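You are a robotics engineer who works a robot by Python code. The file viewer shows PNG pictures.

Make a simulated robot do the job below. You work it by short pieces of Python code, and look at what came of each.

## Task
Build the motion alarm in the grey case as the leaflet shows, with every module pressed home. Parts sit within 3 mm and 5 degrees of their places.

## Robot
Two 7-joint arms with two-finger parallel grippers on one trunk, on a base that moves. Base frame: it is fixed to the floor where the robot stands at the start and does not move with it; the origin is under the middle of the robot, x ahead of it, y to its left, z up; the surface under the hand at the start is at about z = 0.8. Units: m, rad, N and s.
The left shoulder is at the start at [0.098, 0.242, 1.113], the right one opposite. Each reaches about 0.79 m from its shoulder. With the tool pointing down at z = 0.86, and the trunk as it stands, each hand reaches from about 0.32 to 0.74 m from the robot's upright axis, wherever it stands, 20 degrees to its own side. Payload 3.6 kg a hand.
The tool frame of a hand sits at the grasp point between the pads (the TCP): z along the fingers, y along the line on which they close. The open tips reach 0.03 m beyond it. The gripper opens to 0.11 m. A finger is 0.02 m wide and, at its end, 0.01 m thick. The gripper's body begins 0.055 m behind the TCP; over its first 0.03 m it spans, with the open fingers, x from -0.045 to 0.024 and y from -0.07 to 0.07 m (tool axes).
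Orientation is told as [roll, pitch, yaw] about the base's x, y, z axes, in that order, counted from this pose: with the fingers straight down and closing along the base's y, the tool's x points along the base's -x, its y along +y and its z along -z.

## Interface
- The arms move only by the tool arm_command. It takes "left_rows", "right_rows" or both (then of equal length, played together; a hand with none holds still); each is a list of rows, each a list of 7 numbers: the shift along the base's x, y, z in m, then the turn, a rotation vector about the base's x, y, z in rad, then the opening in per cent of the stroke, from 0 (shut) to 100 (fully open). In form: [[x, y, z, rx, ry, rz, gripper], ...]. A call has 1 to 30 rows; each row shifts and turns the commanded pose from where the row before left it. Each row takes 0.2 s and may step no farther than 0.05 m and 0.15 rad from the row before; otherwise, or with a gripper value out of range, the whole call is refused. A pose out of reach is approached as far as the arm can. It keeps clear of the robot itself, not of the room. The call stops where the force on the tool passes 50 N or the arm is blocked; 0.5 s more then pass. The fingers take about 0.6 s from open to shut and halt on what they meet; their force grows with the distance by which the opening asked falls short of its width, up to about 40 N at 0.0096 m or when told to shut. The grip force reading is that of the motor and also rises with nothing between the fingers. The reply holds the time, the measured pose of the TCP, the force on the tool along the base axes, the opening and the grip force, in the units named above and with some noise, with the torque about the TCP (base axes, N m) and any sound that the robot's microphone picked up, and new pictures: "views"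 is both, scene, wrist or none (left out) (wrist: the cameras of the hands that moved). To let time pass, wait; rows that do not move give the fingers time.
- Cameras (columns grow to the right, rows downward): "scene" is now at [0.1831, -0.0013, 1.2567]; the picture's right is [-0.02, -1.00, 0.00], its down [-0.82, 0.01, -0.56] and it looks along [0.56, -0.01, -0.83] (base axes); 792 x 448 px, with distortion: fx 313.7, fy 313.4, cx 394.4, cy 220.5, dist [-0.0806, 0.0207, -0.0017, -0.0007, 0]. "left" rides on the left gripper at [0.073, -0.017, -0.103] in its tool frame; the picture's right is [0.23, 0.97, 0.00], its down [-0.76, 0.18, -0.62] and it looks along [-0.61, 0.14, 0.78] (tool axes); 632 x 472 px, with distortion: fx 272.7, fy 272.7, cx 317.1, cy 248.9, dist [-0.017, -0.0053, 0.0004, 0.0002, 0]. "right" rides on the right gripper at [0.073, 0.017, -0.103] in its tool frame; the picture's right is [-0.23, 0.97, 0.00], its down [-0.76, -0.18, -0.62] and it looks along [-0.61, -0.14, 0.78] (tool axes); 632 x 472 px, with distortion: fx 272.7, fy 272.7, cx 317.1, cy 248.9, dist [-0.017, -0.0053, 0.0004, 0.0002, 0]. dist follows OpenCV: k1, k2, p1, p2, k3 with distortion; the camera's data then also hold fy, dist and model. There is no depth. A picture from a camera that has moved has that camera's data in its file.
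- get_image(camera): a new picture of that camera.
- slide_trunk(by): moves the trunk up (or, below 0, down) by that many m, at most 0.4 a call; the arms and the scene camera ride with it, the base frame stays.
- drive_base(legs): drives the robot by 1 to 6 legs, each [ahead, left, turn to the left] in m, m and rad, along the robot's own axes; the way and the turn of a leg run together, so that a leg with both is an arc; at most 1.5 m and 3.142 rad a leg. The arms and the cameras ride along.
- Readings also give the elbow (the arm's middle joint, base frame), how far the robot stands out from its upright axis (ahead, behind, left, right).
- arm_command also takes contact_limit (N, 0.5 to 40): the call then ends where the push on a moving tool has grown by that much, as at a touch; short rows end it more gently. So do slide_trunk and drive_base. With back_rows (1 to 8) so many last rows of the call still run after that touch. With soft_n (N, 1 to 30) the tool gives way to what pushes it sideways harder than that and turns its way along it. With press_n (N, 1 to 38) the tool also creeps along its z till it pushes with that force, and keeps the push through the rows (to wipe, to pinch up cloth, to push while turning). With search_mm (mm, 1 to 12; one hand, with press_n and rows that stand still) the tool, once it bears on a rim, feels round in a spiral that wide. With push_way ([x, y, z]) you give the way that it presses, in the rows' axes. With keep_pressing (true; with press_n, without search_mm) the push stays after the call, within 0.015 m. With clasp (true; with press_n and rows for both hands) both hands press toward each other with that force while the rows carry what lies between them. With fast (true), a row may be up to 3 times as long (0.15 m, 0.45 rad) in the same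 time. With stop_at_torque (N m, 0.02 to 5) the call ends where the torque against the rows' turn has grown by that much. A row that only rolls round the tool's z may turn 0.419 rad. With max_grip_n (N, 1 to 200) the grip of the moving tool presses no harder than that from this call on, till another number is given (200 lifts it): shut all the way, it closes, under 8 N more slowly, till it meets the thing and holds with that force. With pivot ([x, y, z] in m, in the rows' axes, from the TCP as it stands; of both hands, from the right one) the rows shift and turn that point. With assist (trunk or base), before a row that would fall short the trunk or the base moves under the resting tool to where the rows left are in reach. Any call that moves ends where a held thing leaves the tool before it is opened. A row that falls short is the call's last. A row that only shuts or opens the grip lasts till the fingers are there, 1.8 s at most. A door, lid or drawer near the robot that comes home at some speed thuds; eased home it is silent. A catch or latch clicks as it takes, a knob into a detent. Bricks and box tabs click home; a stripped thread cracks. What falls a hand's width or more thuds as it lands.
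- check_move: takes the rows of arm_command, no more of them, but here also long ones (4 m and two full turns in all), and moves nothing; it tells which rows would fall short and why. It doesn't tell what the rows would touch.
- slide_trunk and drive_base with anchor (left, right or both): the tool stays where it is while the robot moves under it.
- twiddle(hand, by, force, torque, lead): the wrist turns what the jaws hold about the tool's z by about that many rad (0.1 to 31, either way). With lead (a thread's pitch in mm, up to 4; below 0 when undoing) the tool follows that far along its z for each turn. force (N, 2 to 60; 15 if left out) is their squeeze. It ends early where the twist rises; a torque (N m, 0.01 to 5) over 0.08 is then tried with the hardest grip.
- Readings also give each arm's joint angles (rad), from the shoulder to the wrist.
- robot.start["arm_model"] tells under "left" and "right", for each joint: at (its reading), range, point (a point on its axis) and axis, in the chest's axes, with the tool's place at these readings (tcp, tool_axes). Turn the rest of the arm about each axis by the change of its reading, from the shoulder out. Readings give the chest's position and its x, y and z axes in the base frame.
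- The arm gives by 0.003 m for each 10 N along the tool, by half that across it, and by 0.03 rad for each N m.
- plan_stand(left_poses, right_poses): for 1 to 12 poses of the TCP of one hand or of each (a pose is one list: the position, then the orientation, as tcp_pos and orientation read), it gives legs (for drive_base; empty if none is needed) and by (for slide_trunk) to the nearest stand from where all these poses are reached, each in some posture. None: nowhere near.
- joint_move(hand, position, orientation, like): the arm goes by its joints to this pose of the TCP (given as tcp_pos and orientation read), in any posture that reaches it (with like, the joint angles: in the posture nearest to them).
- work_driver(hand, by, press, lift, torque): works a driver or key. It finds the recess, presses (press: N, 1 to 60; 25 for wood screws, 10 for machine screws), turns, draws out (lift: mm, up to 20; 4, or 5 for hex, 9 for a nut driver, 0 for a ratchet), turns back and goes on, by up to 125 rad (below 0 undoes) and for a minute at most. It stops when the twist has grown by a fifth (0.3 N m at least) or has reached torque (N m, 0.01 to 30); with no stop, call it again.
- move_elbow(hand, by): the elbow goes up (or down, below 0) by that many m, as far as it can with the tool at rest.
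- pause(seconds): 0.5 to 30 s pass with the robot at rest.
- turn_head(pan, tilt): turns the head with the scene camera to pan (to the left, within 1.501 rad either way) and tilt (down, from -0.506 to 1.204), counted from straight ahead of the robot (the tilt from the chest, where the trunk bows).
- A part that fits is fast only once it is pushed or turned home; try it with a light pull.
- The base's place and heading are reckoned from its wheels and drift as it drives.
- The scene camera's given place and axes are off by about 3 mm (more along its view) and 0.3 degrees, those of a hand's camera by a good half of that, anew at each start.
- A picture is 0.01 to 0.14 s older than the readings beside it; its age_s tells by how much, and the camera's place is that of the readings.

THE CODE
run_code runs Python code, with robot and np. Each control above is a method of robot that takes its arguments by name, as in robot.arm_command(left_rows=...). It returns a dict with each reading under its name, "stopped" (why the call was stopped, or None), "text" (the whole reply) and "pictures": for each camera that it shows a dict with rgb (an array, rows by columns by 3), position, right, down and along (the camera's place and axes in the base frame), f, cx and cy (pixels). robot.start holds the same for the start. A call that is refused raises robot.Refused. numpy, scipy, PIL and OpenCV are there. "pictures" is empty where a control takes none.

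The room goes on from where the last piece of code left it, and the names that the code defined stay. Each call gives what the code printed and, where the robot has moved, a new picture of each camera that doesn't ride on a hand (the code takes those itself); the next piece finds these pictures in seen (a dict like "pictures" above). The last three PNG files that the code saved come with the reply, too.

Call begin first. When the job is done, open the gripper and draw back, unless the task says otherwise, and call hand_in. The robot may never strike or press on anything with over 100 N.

Request:
begin()

```text
The code runs in /workdir/runs/start0.
time: 0.0
left_tcp_pos: [0.4681, 0.1833, 1.1385]
left_orientation: [0.001, 0.0, 0.0]
left_wrist_force: [-0.8, -0.1, 0.3]
left_wrist_torque: [-0.01, 0.03, -0.04]
left_gripper_width: 0.1101
left_finger_force: 0.1
left_joint angles: [2.423, 0.688, -1.71, 1.742, 2.859, -2.176, 1.831]
left_elbow: [0.3065, 0.4171, 1.2622]
right_tcp_pos: [0.3726, -0.1744, 1.0415]
right_orientation: [0.001, 0.002, -0.001]
right_wrist_force: [0.0, -0.8, 0.7]
right_wrist_torque: [-0.01, -0.04, 0.02]
right_gripper_width: 0.11
right_finger_force: 0.0
right_joint angles: [1.995, 0.831, -1.34, 2.272, -1.993, 2.204, -2.428]
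right_elbow: [0.3203, -0.4524, 1.1657]
trunk travel left (down, up): [-0.23, 0.533]
robot x, y, heading: [0.0039, -0.0003, -0.002]
stands out: [0.523, 0.27, 0.485, 0.521]
chest position: [0.0791, 0.0, 1.1169]
chest axes: [[0.9759, 0.0, -0.2181], [0.0, 1.0, 0.0], [0.2181, 0.0, 0.9759]]
head pan, tilt: [-0.017, 0.97]
at 0 s; pictures: scene
```

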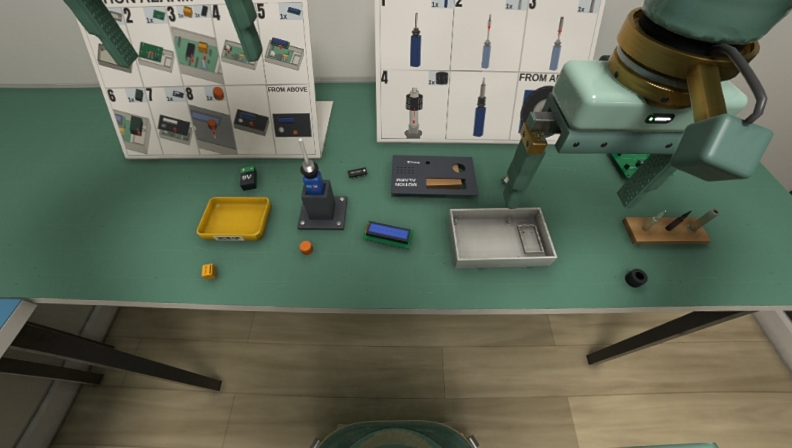

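```python
from PIL import Image
import cv2, os
print(robot.start.keys())
def save(p,name,scale=1):
    im=Image.fromarray(p['rgb'] if isinstance(p,dict) else p)
    if scale!=1: im=im.resize((int(im.width*scale),int(im.height*scale)),Image.LANCZOS)
    im.save(name)
for c in ['left','right','scene']:
    r=robot.get_image(camera=c)
    p=r['pictures'][c]
    print({k:v for k,v in p.items() if k!='rgb'})
    save(p,c+'.png',2)
print(r['text'])
print(robot.start['arm_model'])
```

```text
dict_keys(['stopped', 'text', 'time', 'left_tcp_pos', 'left_orientation', 'left_wrist_force', 'left_wrist_torque', 'left_gripper_width', 'left_finger_force', 'left_joint angles', 'left_elbow', 'right_tcp_pos', 'right_orientation', 'right_wrist_force', 'right_wrist_torque', 'right_gripper_width', 'right_finger_force', 'right_joint angles', 'right_elbow', 'trunk travel left (down, up)', 'robot x, y, heading', 'stands out', 'chest position', 'chest axes', 'head pan, tilt', 'pictures', 'arm_model'])
{'position': array([0.3936, 0.168 , 1.2421]), 'right': array([-2.297e-01,  9.733e-01,  6.000e-04]), 'down': array([0.761 , 0.1792, 0.6236]), 'along': array([ 0.6068,  0.1437, -0.7818]), 'f': 272.7, 'cx': 317.1, 'cy': 248.9, 'fy': 272.7, 'dist': array([-0.017 , -0.0053,  0.0004,  0.0002,  0.    ]), 'model': 'radial', 'age_s': 0.026}
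{'position': array([ 0.3008, -0.1561,  1.144 ]), 'right': array([ 2.262e-01,  9.741e-01, -4.000e-04]), 'down': array([ 0.7617, -0.1766,  0.6234]), 'along': array([ 0.6072, -0.1413, -0.7819]), 'f': 272.7, 'cx': 317.1, 'cy': 248.9, 'fy': 272.7, 'dist': array([-0.017 , -0.0053,  0.0004,  0.0002,  0.    ]), 'model': 'radial', 'age_s': 0.039}
{'position': array([ 0.1831, -0.0013,  1.2567]), 'right': array([-0.0181, -0.9998,  0.    ]), 'down': array([-0.8249,  0.0149, -0.565 ]), 'along': array([ 0.5649, -0.0102, -0.8251]), 'f': 313.7, 'cx': 394.4, 'cy': 220.5, 'fy': 313.4, 'dist': array([-0.0806,  0.0207, -0.0017, -0.0007,  0.    ]), 'model': 'radial', 'age_s': 0.048}
taken
{'left': {'at': [2.42217, 0.68783, -1.71007, 1.74236, 2.85885, -2.17695, 1.83137], 'range': [[-1.15192, 2.96706], [-0.40143, 2.56563], [-2.56563, 2.56563], [0.03491, 2.51327], [-2.86234, 2.86234], [-2.86234, 2.86234], [-3.00197, 3.00197]], 'point': [[0.0193, 0.1737, 0.0002], [0.0193, 0.2417, 0.0002], [0.0669, 0.3011, 0.0546], [0.1931, 0.4175, 0.1927], [0.2494, 0.3525, 0.2368], [0.3325, 0.1836, 0.2911], [0.3445, 0.1836, 0.2374]], 'axis': [[0.0, -1.0, 0.0], [-0.7526, 0.0, 0.6585], [-0.5087, -0.6349, -0.5814], [0.6873, 0.1072, -0.7184], [-0.4241, 0.8622, -0.277], [-0.9261, 0.2225, 0.3048], [-0.2189, 0.0005, 0.9758]], 'slides': [False, False, False, False, False, False, False], 'tcp': [0.3741, 0.1835, 0.1057], 'tool_axes': [[-0.9758, -0.0011, -0.2189], [-0.0009, 1.0, -0.0007], [0.2189, -0.0005, -0.9758]]}, 'right': {'at': [1.99421, 0.83025, -1.34076, 2.27207, -1.99282, 2.20383, -2.4274], 'range': [[-1.15192, 2.96706], [-0.40143, 2.56563], [-2.56563, 2.56563], [0.03491, 2.51327], [-2.86234, 2.86234], [-2.86234, 2.86234], [-3.00197, 3.00197]], 'point': [[0.0193, -0.1737, 0.0002], [0.0193, -0.2417, 0.0002], [0.0769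, -0.3108, 0.0261], [0.2275, -0.4528, 0.1015], [0.2547, -0.3668, 0.1361], [0.261, -0.1752, 0.1763], [0.273, -0.1752, 0.1226]], 'axis': [[0.0, -1.0, 0.0], [0.4115, 0.0, -0.9114], [0.6149, -0.7381, 0.2776], [-0.554, -0.1538, 0.8182], [0.0321, 0.9781, 0.2056], [-0.4447, 0.6545, -0.6115], [0.2177, 0.0003, -0.976]], 'slides': [False, False, False, False, False, False, False], 'tcp': [0.3024, -0.1752, -0.0091], 'tool_axes': [[-0.976, 0.0001, -0.2177], [0.0001, 1.0, 0.0003], [0.2177, 0.0003, -0.976]]}}
at 0 s; pictures: left.png, right.png, scene.png
```

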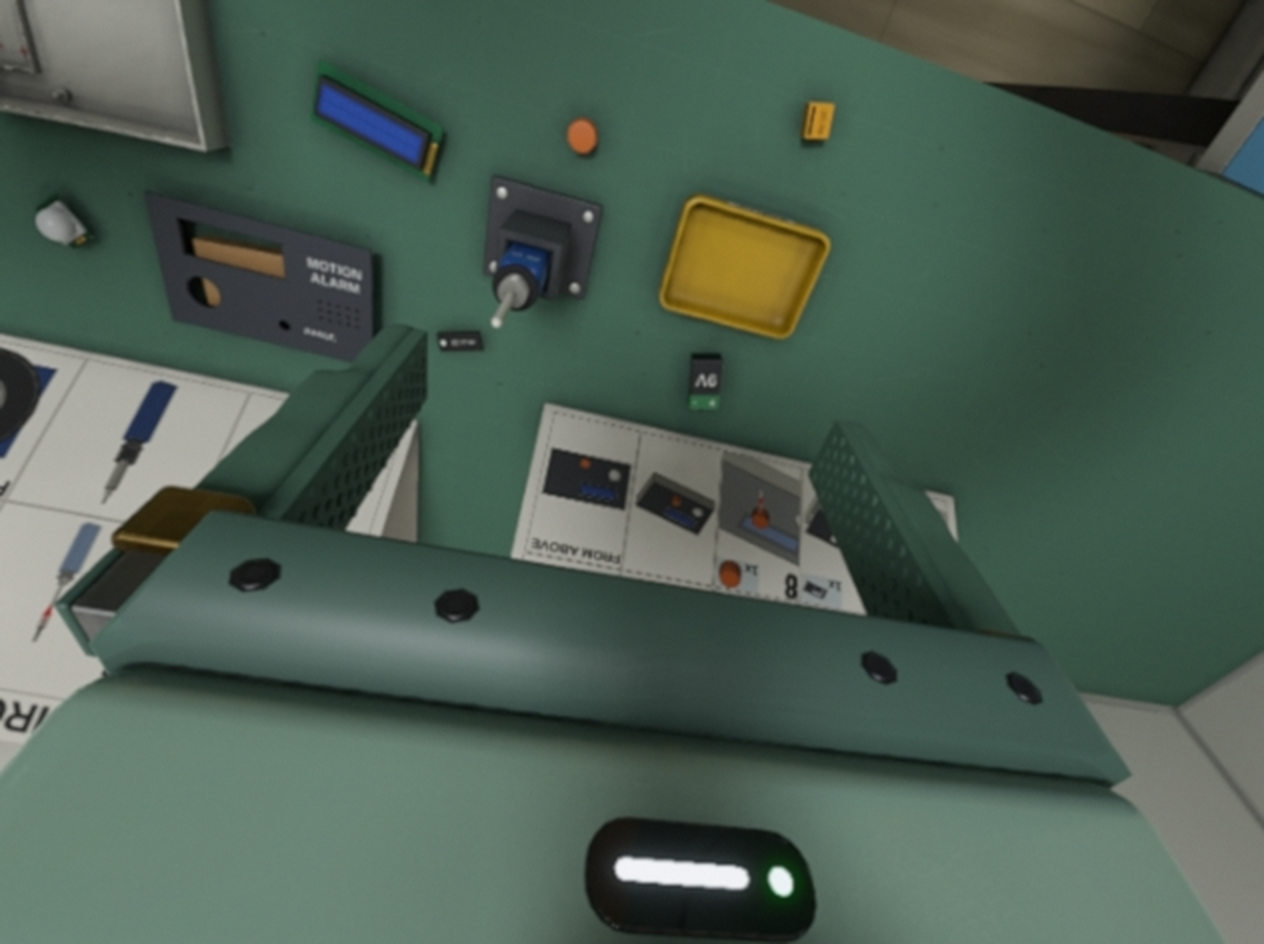

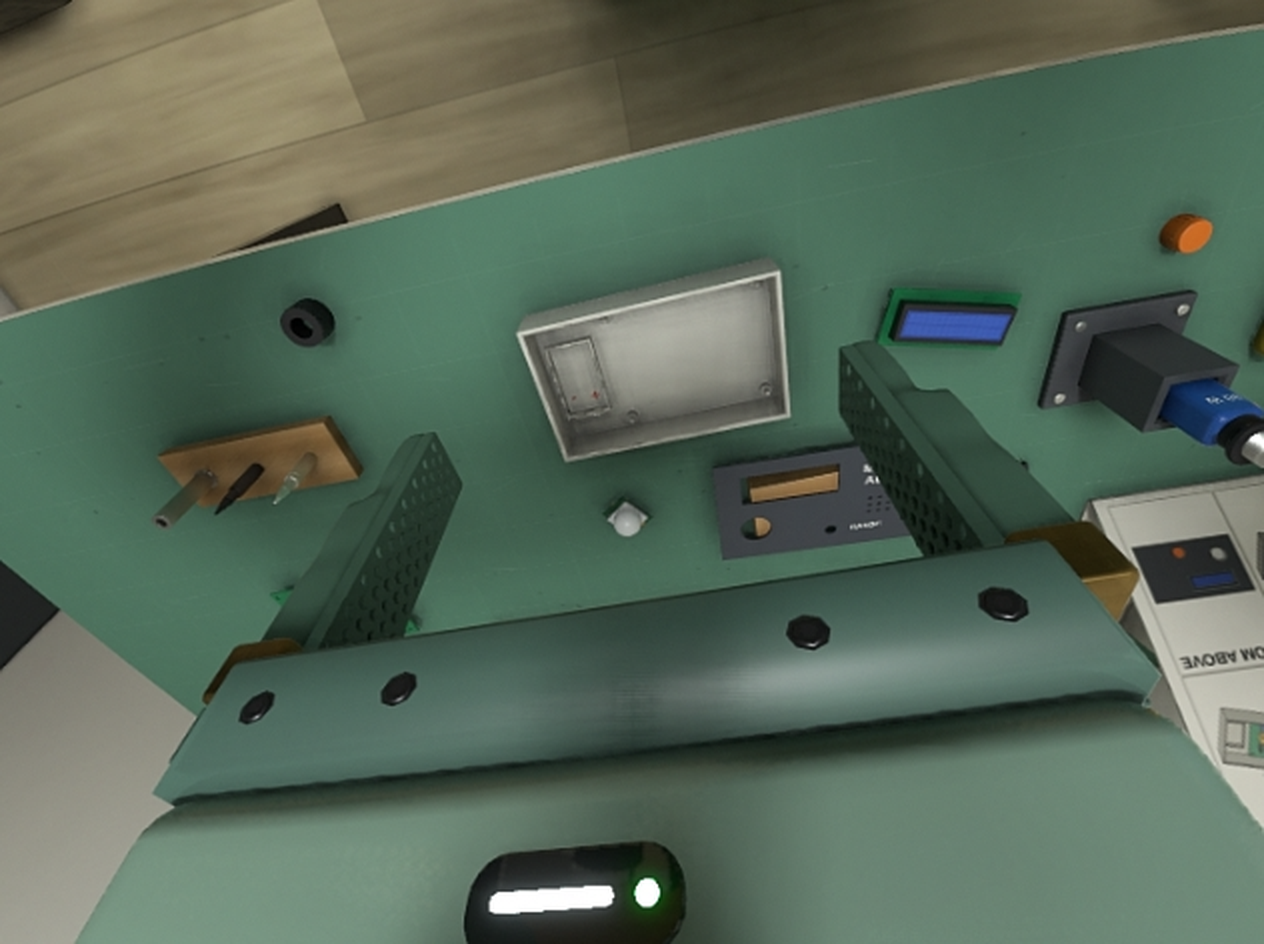

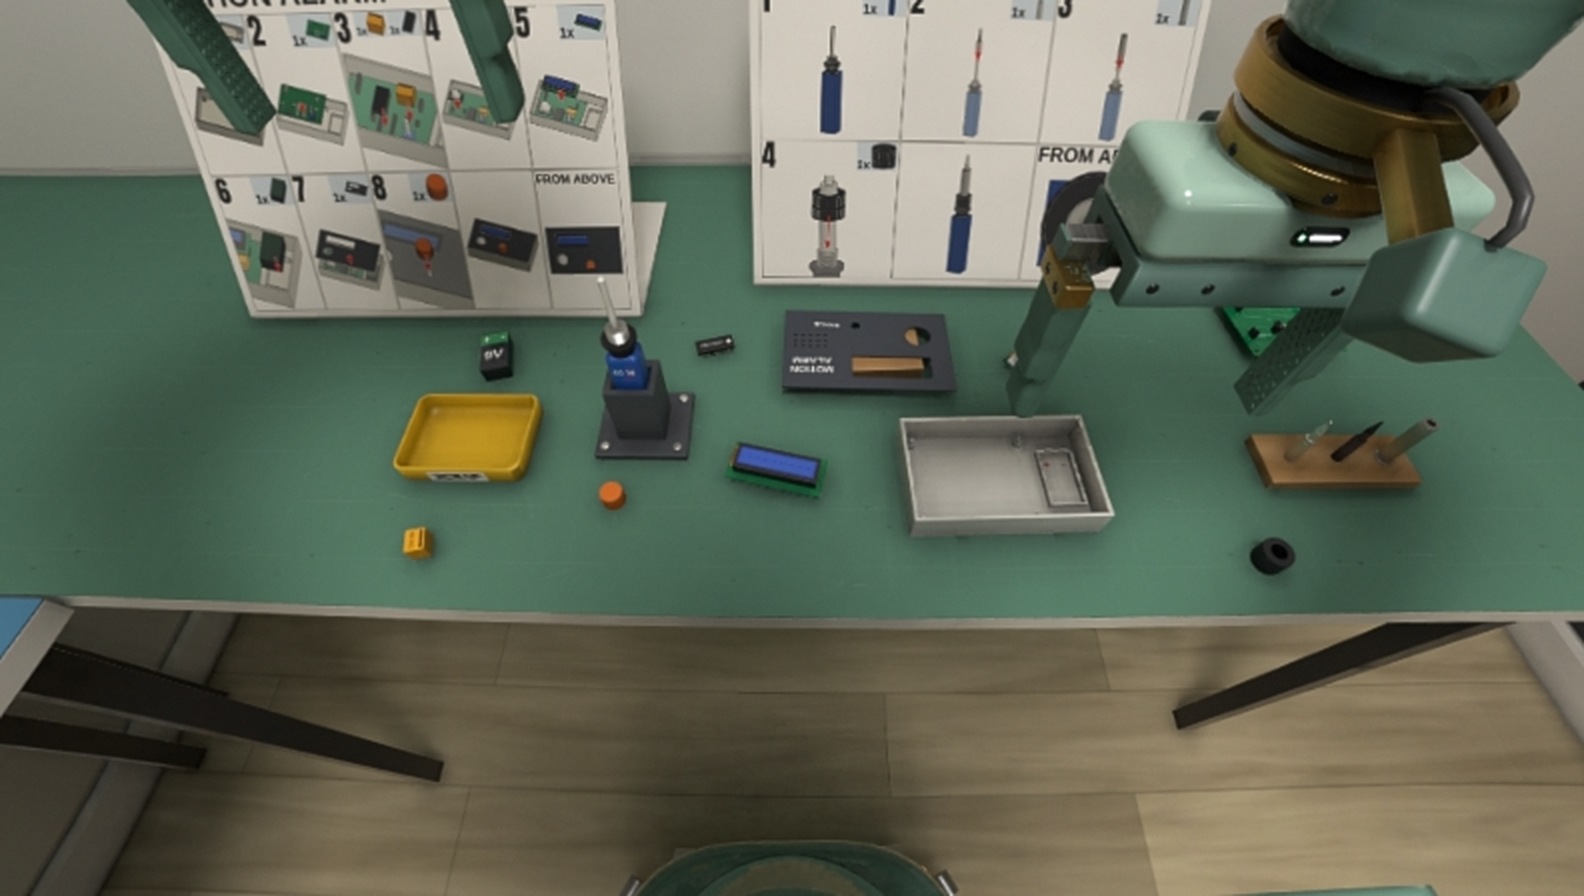

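```python
from scipy.spatial.transform import Rotation as Rot
import time, pickle
np.set_printoptions(precision=4,suppress=True,linewidth=150)
def Kof(p): return np.array([[p['f'],0,p['cx']],[0,p.get('fy',p['f']),p['cy']],[0,0,1.]])
def Rcam(p):
    M=np.array([p['right'],p['down'],p['along']]).T
    u,s,vt=np.linalg.svd(M); return u@vt
def ray(p,u,v):
    n=cv2.undistortPointsIter(np.array([[[u,v]]],float),Kof(p),np.array(p['dist'],float),None,None,(3,50,1e-9))[0,0]
    d=Rcam(p)@np.array([n[0],n[1],1.]); return np.array(p['position']),d/np.linalg.norm(d)
def onz(p,u,v,z):
    o,d=ray(p,u,v); return o+d*(z-o[2])/d[2]
def proj(p,X):
    X=np.atleast_2d(np.array(X,float)); c=(X-p['position'])@Rcam(p)
    x=c[:,0]/c[:,2]; y=c[:,1]/c[:,2]; k1,k2,p1,p2,k3=p['dist']; r2=x*x+y*y
    g=1+k1*r2+k2*r2*r2+k3*r2**3
    xd=x*g+2*p1*x*y+p2*(r2+2*x*x); yd=y*g+p1*(r2+2*y*y)+2*p2*x*y
    return np.c_[p['f']*xd+p['cx'],p.get('fy',p['f'])*yd+p['cy']]
def tri(obs):
    A=np.zeros((3,3));b=np.zeros(3);rs=[]
    for p,u,v in obs:
        o,d=ray(p,u,v);M=np.eye(3)-np.outer(d,d);A+=M;b+=M@o;rs.append((o,M))
    X=np.linalg.solve(A,b); return X,[round(float(np.linalg.norm(M@(X-o))),4) for o,M in rs]
def pic(c): return robot.get_image(camera=c)['pictures'][c]
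L0=pic('left');R0=pic('right');S0=pic('scene')
for n,(a,b) in {'knob':((582,135),(1189,232)),'pir':((55,222),(627,520))}.items():
    print(n,tri([(L0,a[0]/2,a[1]/2),(R0,b[0]/2,b[1]/2)]))
print(tri([(L0,582/2,135/2),(R0,1189/2,232/2),(S0,612/2,492/2)]))
for n,(u,v) in {'leafBL':(250,318),'leafBR':(640,316),'leaf2BL':(755,286),'edge':(792,612),'case':(1010,490),'relay':(418,545),'batt':(496,360),'chip':(714,346),'disp':(778,470),'lid':(866,355),'board':(1280,330),'iron':(645,430),'tray':(470,440),'nut':(1272,558),'wood':(1335,462)}.items():
    print(n,onz(S0,u/2,v/2,0.8))
```

```text
knob (array([0.4388, 0.1415, 0.8089]), [0.0028, 0.0028])
pir (array([ 0.5705, -0.2241,  0.8197]), [0.0022, 0.0022])
(array([0.4391, 0.1405, 0.8101]), [0.0037, 0.002, 0.0017])
leafBL [0.6667 0.5733 0.8   ]
leafBR [0.6545 0.1434 0.8   ]
leaf2BL [0.697  0.0255 0.8   ]
edge [ 0.3406 -0.0066  0.8   ]
case [ 0.442  -0.1933  0.8   ]
relay [0.3983 0.2961 0.8   ]
batt [0.5976 0.2799 0.8   ]
chip [0.6108 0.0648 0.8   ]
disp [0.4659 0.0028 0.8   ]
lid [ 0.5962 -0.0842  0.8   ]
board [ 0.6281 -0.5305  0.8   ]
iron [0.51   0.1217 0.8   ]
tray [0.5018 0.2799 0.8   ]
nut [ 0.3721 -0.3994  0.8   ]
wood [ 0.4626 -0.5041  0.8   ]
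at 0 s; pictures: none, as the robot has not moved
```

```python
RZ=np.diag([-1.,1,-1])
ST={'r':robot.start,'grip':{'left':100,'right':100}}
def upd(r):
    if 'left_tcp_pos' in r: ST['r']=r
    return r
def pos(h): return np.array(ST['r'][h+'_tcp_pos'],float)
def ori(h): return Rot.from_euler('xyz',ST['r'][h+'_orientation'])
def Rtool(h): return ori(h).as_matrix()@RZ
def E(r=0,p=0,y=0): return Rot.from_euler('xyz',[r,p,y],degrees=True)
def brief(h,r=None):
    r=r or ST['r']
    print(h,'t',r.get('time'),'pos',np.array(r[h+'_tcp_pos']),'rpy',np.degrees(r[h+'_orientation']).round(1),'F',r[h+'_wrist_force'],'T',r[h+'_wrist_torque'],'w',r[h+'_gripper_width'],'gf',r[h+'_finger_force'],'stop',r['stopped'])
    ex=[l for l in r['text'].split('\n') if not any(l.startswith(k) for k in ['time','left_','right_','trunk travel','robot x','stands out','chest','head pan'])]
    if ex: print('   ',ex)
def mkrows(h,P=None,R=None,g=None,step=0.04,rstep=0.12,nmin=1):
    d=np.zeros(3) if P is None else np.array(P,float)-pos(h)
    rv=np.zeros(3) if R is None else (R*ori(h).inv()).as_rotvec()
    n=int(max(nmin,np.ceil(np.linalg.norm(d)/step),np.ceil(np.linalg.norm(rv)/rstep)))
    g=ST['grip'][h] if g is None else g
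    return [[*map(float,d/n),*map(float,rv/n),float(g)] for i in range(n)]
def cmd(h,rows,**kw):
    r=None
    for i in range(0,len(rows),30):
        r=upd(robot.arm_command(**{h+'_rows':rows[i:i+30]},**kw))
        ST['grip'][h]=rows[i:i+30][-1][6]
        if r['stopped']: break
    return r
def go(h,P=None,R=None,g=None,step=0.04,rstep=0.12,v=True,**kw):
    r=cmd(h,mkrows(h,P,R,g,step,rstep),**kw)
    if v: brief(h)
    return r
def chk(h,P=None,R=None):
    rows=mkrows(h,P,R)
    r=robot.check_move(**{h+'_rows':rows[:30]}); print(r['text']); return r
r=upd(robot.turn_head(pan=0.5,tilt=0.55))
print(r['text'])
S1=r['pictures']['scene']; save(S1,'scene.png',2)
```

```text
time: 1.3
left_tcp_pos: [0.4685, 0.1833, 1.1385]
left_orientation: [0.001, 0.0, 0.0]
left_wrist_force: [0.3, 0.7, -0.6]
left_wrist_torque: [0.0, 0.01, -0.04]
left_gripper_width: 0.1101
left_finger_force: 0.1
left_joint angles: [2.423, 0.688, -1.71, 1.74, 2.859, -2.178, 1.831]
left_elbow: [0.3111, 0.4212, 1.2637]
right_tcp_pos: [0.3724, -0.1744, 1.0417]
right_orientation: [0.001, 0.002, -0.001]
right_wrist_force: [-1.3, -0.1, -0.4]
right_wrist_torque: [-0.01, -0.01, -0.03]
right_gripper_width: 0.11
right_finger_force: 0.0
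right_joint angles: [1.995, 0.831, -1.34, 2.272, -1.991, 2.204, -2.428]
right_elbow: [0.3203, -0.4524, 1.1657]
trunk travel left (down, up): [-0.23, 0.533]
robot x, y, heading: [0.0039, -0.0003, -0.002]
stands out: [0.523, 0.27, 0.485, 0.52]
chest position: [0.079, 0.0, 1.1169]
chest axes: [[0.9759, 0.0, -0.2181], [0.0, 1.0, 0.0], [0.2181, 0.0, 0.9759]]
head pan, tilt: [0.499, 0.55]
at 1 s; pictures: scene, scene.png
```

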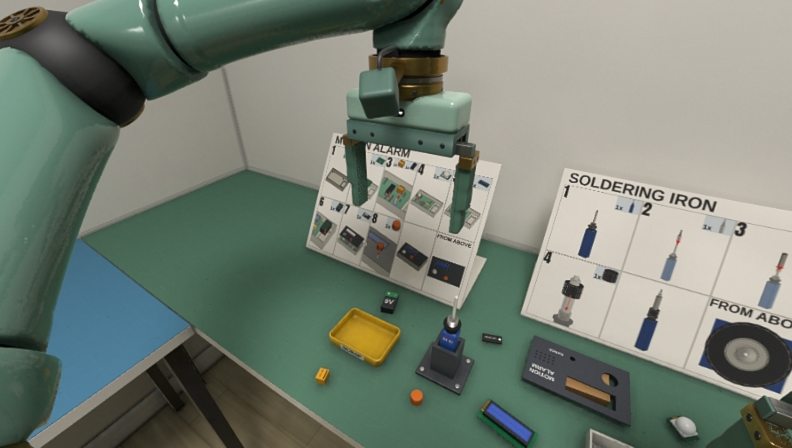

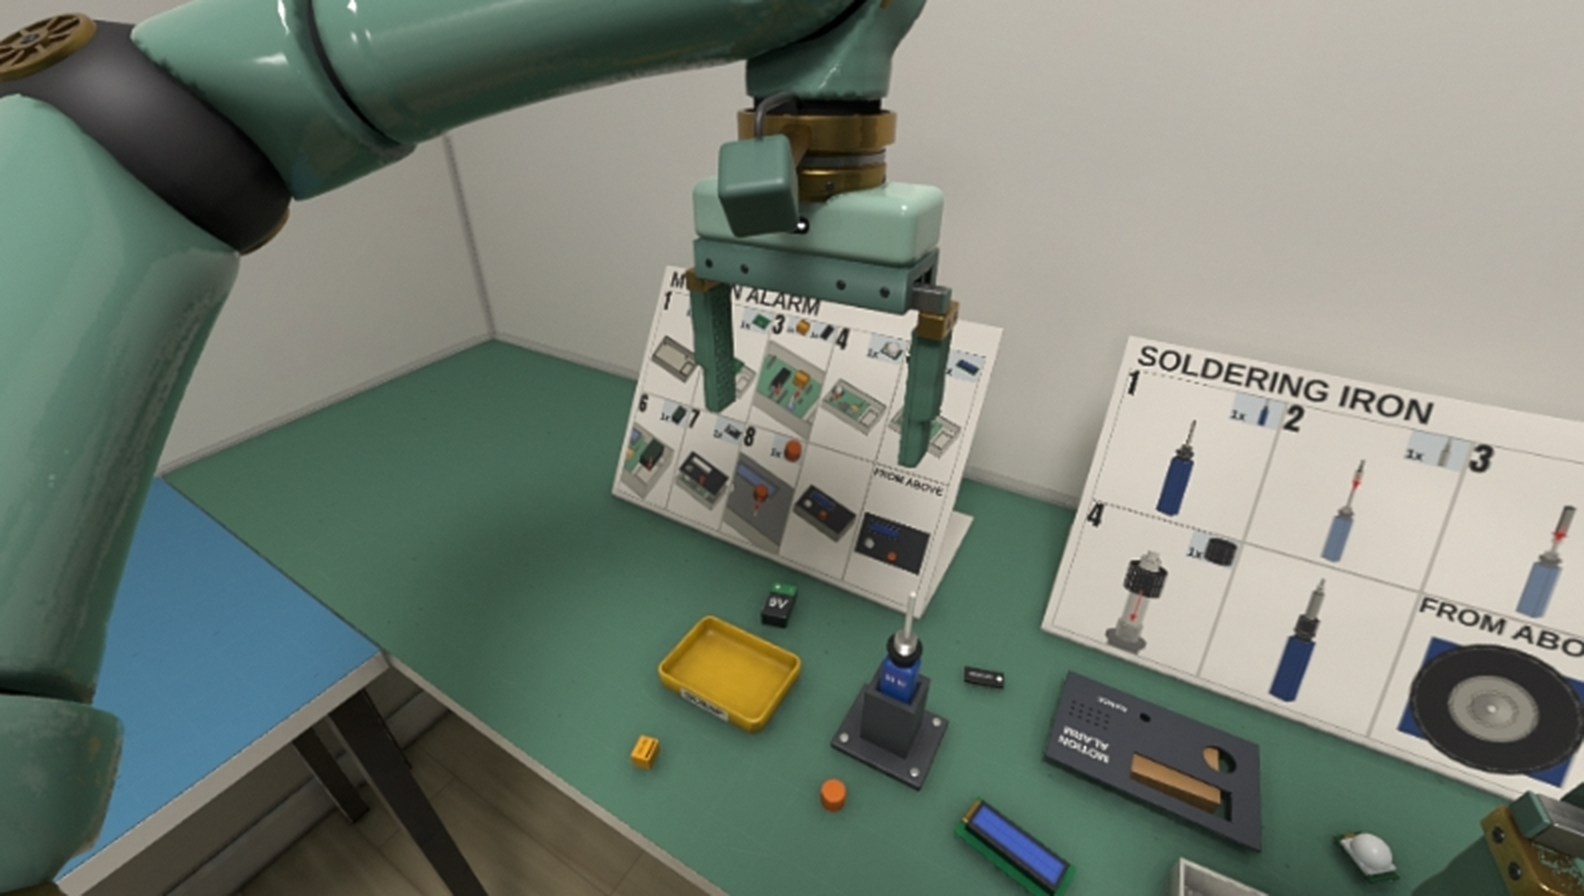

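```python
BR=onz(S1,920/2,615/2,0.8);BL=onz(S1,612/2,493/2,0.8);print(BR,BL)
e=(BL-BR)/np.linalg.norm(BL-BR)
o,d=ray(S1,1002/2,329/2); t=((BR-o)@e)/(d@e); TR=o+t*d
o,d=ray(S1,667/2,267/2); t=((BL-o)@e)/(d@e); TL=o+t*d
print(TR,TL)
print('iron tip',tri([(S1,912/2,594/2),(L0,497/2,323/2)]))
for P in [(0.55,0.35,1.03),(0.58,0.45,1.0),(0.58,0.25,1.0)]:
    chk('left',P,E(0,-50,0))
```

```text
[0.6548 0.1407 0.8   ] [0.6655 0.5687 0.8   ]
[0.8109 0.1368 1.0612] [0.8203 0.5648 1.0625]
iron tip (array([0.5138, 0.1211, 0.9646]), [0.0022, 0.0022])
every row is in reach
every row is in reach
every row is in reach
at 1 s; pictures: scene
```

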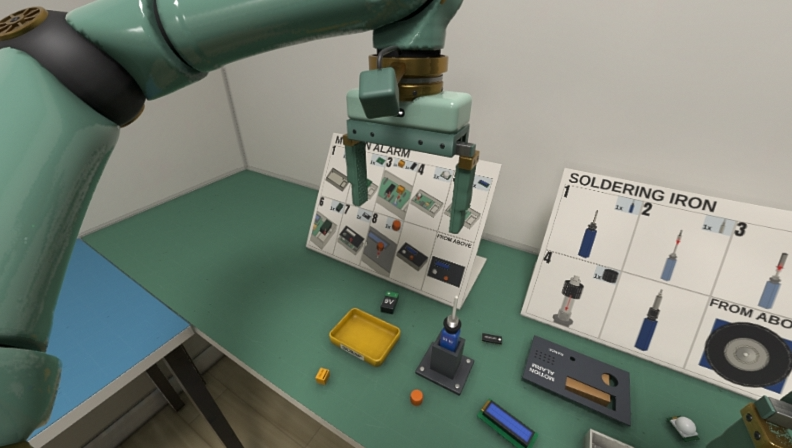

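```python
go('left',(0.62,0.33,1.10),E(0,-42,0))
L1=pic('left'); save(np.rot90(L1['rgb'],2).copy(),'left.png',2)
def rect(p,O,ex,ey,w,h,res):
    # O top-left corner, ex right, ey down
    us,vs=np.meshgrid(np.arange(int(w/res))*res,np.arange(int(h/res))*res)
    X=np.array(O)+us[...,None]*np.array(ex)+vs[...,None]*np.array(ey)
    uv=proj(p,X.reshape(-1,3)).reshape(*us.shape,2).astype(np.float32)
    return cv2.remap(p['rgb'],uv[...,0],uv[...,1],cv2.INTER_CUBIC)
lex=(TR-TL)/np.linalg.norm(TR-TL); ley=(BL-TL)/np.linalg.norm(BL-TL)
save(rect(L1,TL-0.01*lex-0.01*ley,lex,ley,0.45,0.33,0.0003),'rect.png')
```

```text
left t 3.3 pos [0.6172 0.3294 1.0978] rpy [ -0.1 -41.9   0. ] F [0.0, -0.2, 0.3] T [0.01, -0.01, -0.03] w 0.1101 gf 0.0 stop None
    ["left joints allow a turn about the tool's z of: [4.189, -1.745]"]
at 3 s; pictures: scene, left.png, rect.png
```

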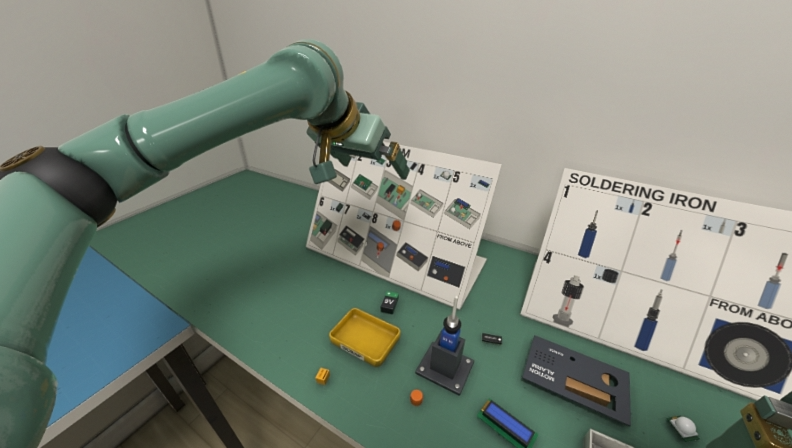

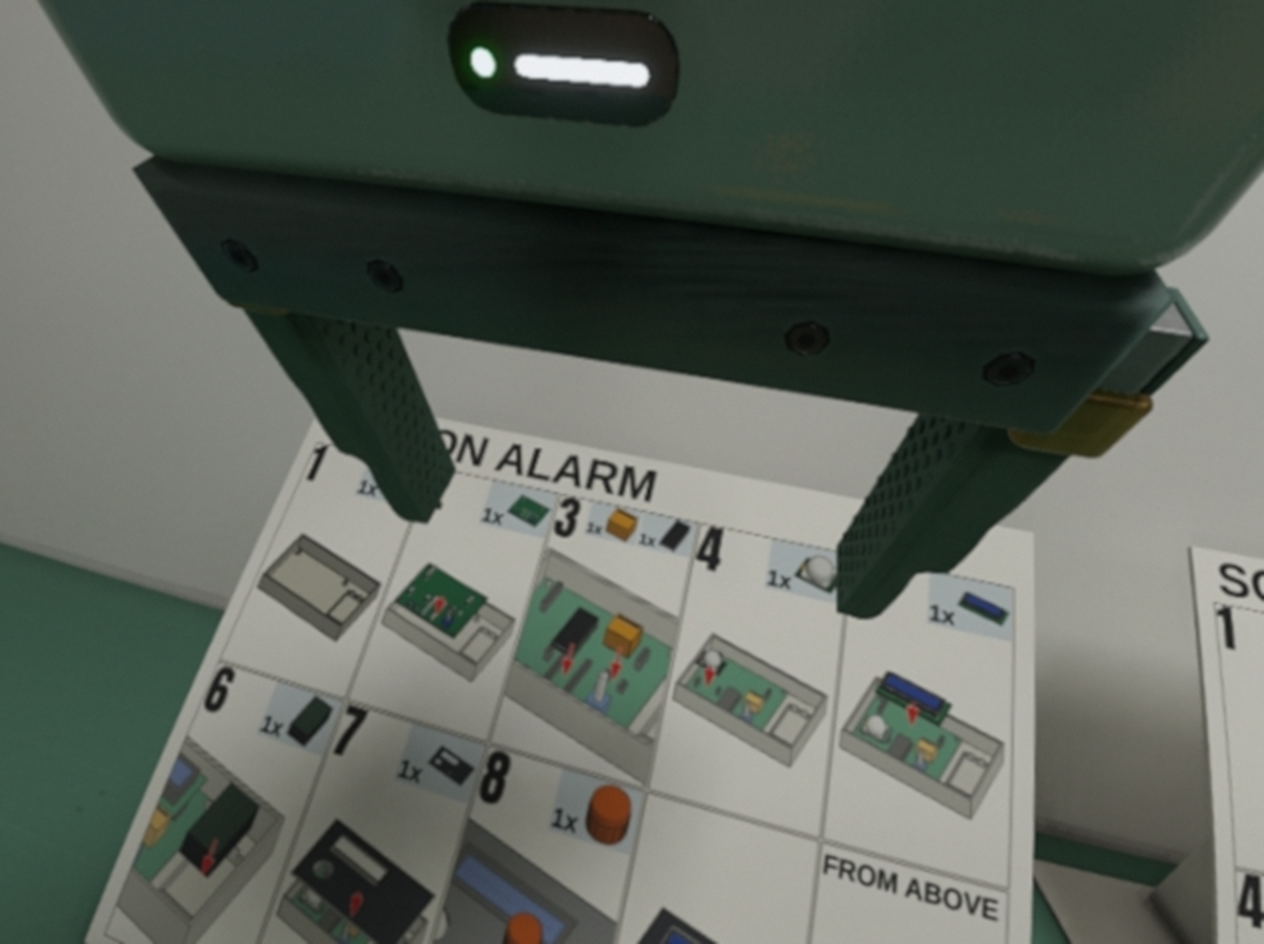

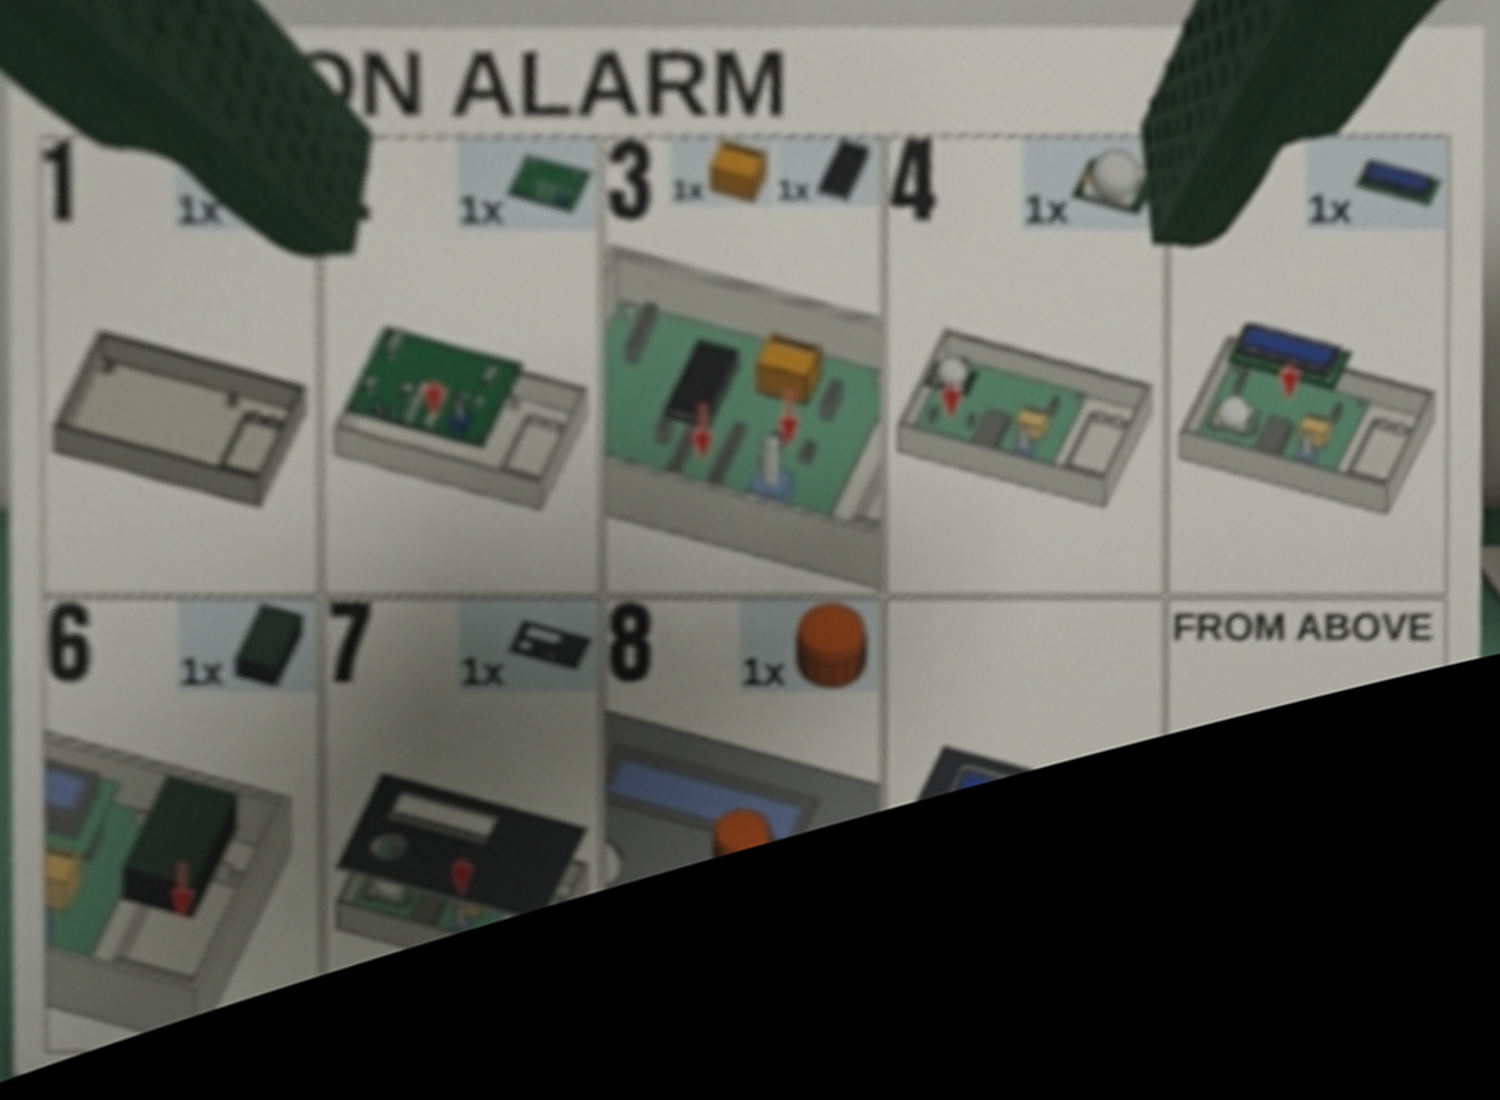

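```python
ln=np.cross(lex,ley); ln=ln if ln[0]<0 else -ln
def avgpic(c,n=3):
    ps=[pic(c) for i in range(n)]
    p=dict(ps[-1]); p['rgb']=np.clip(np.mean([q['rgb'].astype(float) for q in ps],0)+0.5,0,255).astype(np.uint8); return p
def sharp(im,a=1.0,s=4):
    im=im.astype(np.float32); return np.clip(im+a*(im-cv2.GaussianBlur(im,(0,0),s)),0,255).astype(np.uint8)
def bright(im,g=1.3): return np.clip(im.astype(float)*g,0,255).astype(np.uint8)
P=np.array([0.725,0.44,1.045]);R=E(0,-42,0)
print('tip clearance',(P+0.03*(R.as_matrix()@RZ)[:,2]-BL)@ln)
go('left',P,R)
L2=avgpic('left'); save(bright(sharp(rect(L2,TL+0.0*lex+0.025*ley,lex,ley,0.26,0.15,0.00017),1,6)),'r1.png')
go('left',(0.725,0.28,1.045),R)
L3=avgpic('left'); save(bright(sharp(rect(L3,TL+0.17*lex+0.025*ley,lex,ley,0.26,0.15,0.00017),1,6)),'r2.png')
```

```text
tip clearance 0.04238264503129942
left t 4.9 pos [0.724  0.4438 1.0501] rpy [ -0.1 -41.8   0. ] F [0.0, 0.2, -1.1] T [0.02, 0.0, 0.0] w 0.1101 gf 0.0 stop None
    ["left joints allow a turn about the tool's z of: [3.491, -2.443]"]
left t 6.5 pos [0.7266 0.2768 1.0401] rpy [  0.2 -42.3   0. ] F [0.8, -0.4, 0.2] T [0.02, 0.0, 0.03] w 0.1101 gf 0.1 stop None
    ["left joints allow a turn about the tool's z of: [4.014, -1.92]"]
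at 7 s; pictures: scene, r1.png, r2.png
```

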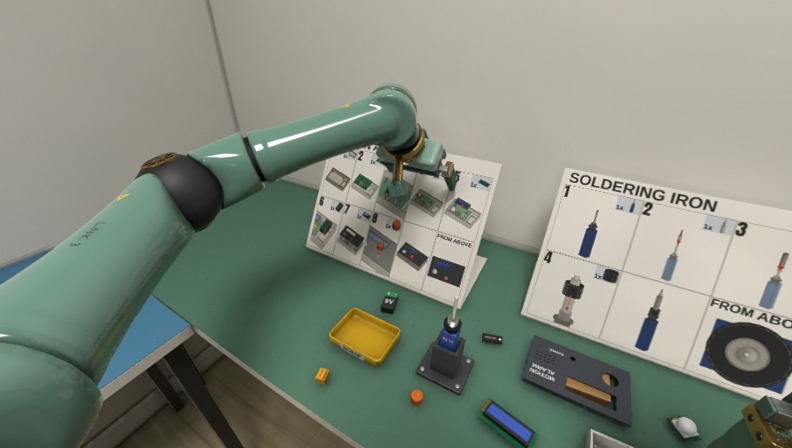

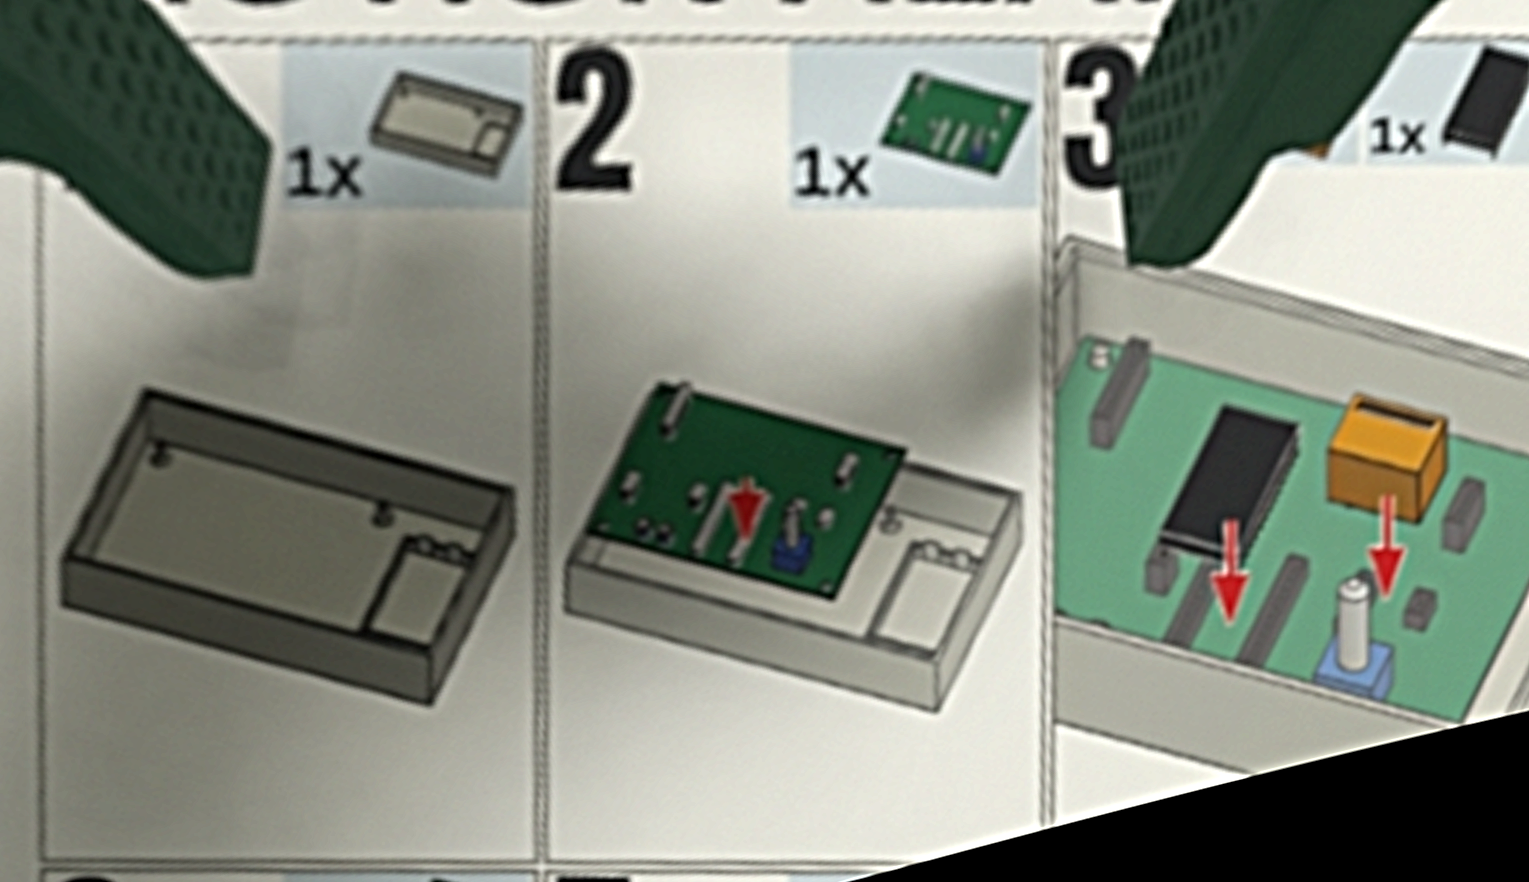

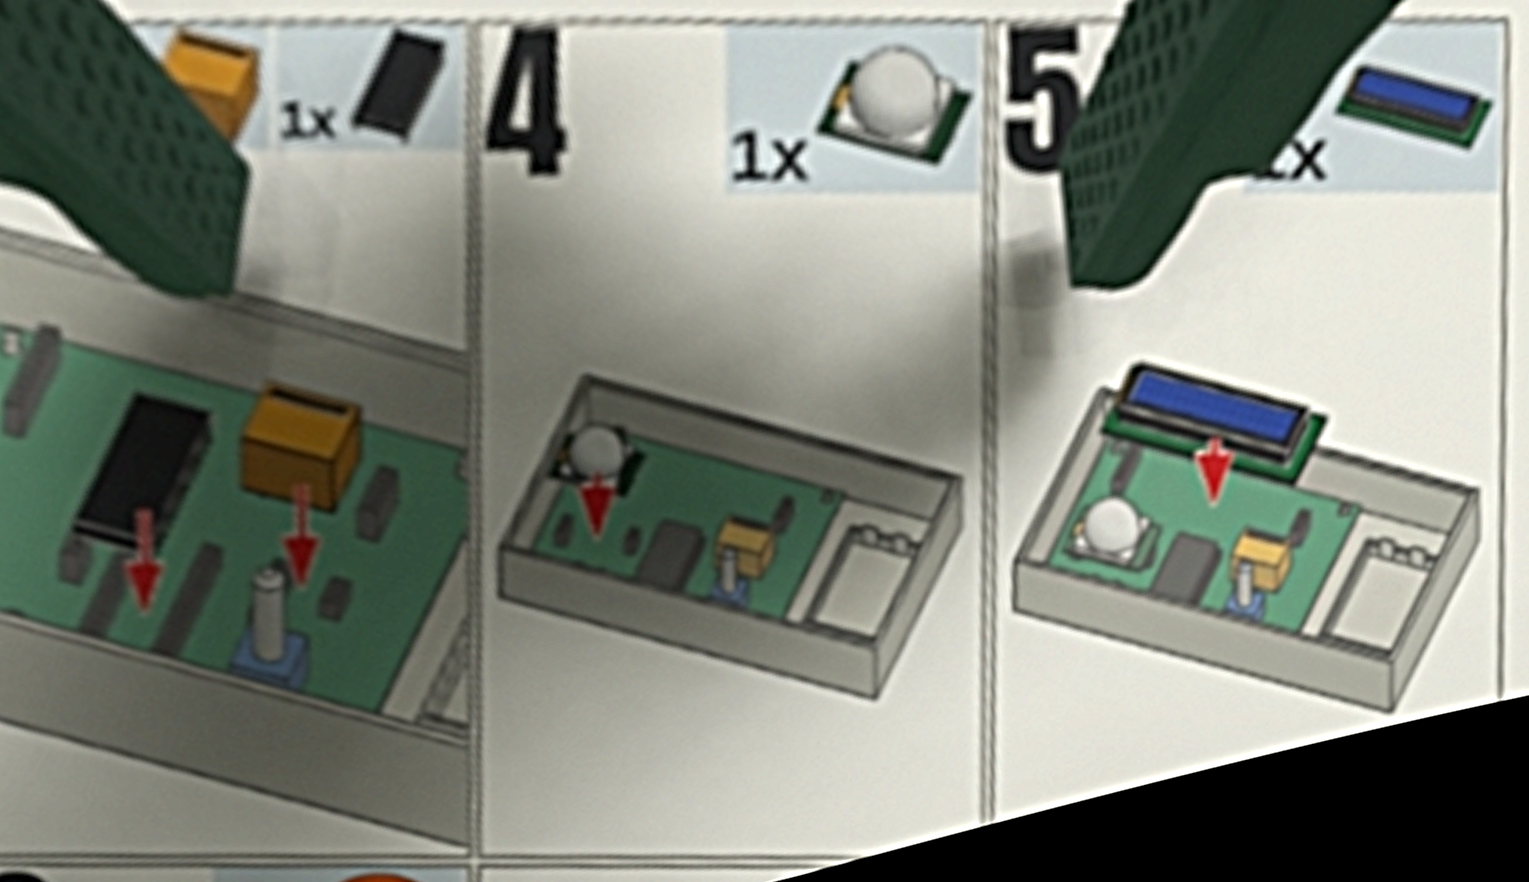

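```python
R=E(0,-42,0)
go('left',(0.73,0.36,1.05),R)
upd(robot.pause(seconds=0.5));brief('left')
L4=avgpic('left'); save(bright(sharp(rect(L4,TL+0.13*lex+0.025*ley,lex,ley,0.17,0.15,0.00015),1,6)),'r0.png')
go('left',(0.66,0.44,0.94),R)
L5=avgpic('left'); save(bright(sharp(rect(L5,TL+0.0*lex+0.155*ley,lex,ley,0.26,0.15,0.00017),1,6)),'r1.png')
go('left',(0.65,0.30,0.95),R)
L6=avgpic('left'); save(bright(sharp(rect(L6,TL+0.17*lex+0.155*ley,lex,ley,0.26,0.15,0.00017),1,6)),'r2.png')
```

```text
left t 7.7 pos [0.7308 0.3597 1.0517] rpy [ -0.2 -41.9   0.1] F [-0.5, -0.4, 1.0] T [0.0, 0.03, -0.04] w 0.1101 gf 0.1 stop None
    ["left joints allow a turn about the tool's z of: [3.84, -2.094]"]
left t 8.2 pos [0.7311 0.3598 1.0516] rpy [ -0.2 -41.9   0.1] F [0.2, -0.7, -0.1] T [0.0, 0.01, 0.04] w 0.1101 gf 0.0 stop None
left t 9.5 pos [0.6576 0.4413 0.94  ] rpy [ -0.1 -41.9   0.1] F [0.1, -0.9, 0.4] T [-0.04, 0.04, -0.01] w 0.1101 gf 0.1 stop None
    ["left joints allow a turn about the tool's z of: [3.665, -2.269]"]
left t 10.8 pos [0.65   0.2986 0.9526] rpy [ -0.1 -41.8   0.2] F [0.3, 0.7, 0.2] T [0.01, 0.0, -0.01] w 0.1101 gf 0.0 stop None
    ["left joints allow a turn about the tool's z of: [4.363, -1.745]"]
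at 11 s; pictures: scene, r0.png, r1.png, r2.png
```

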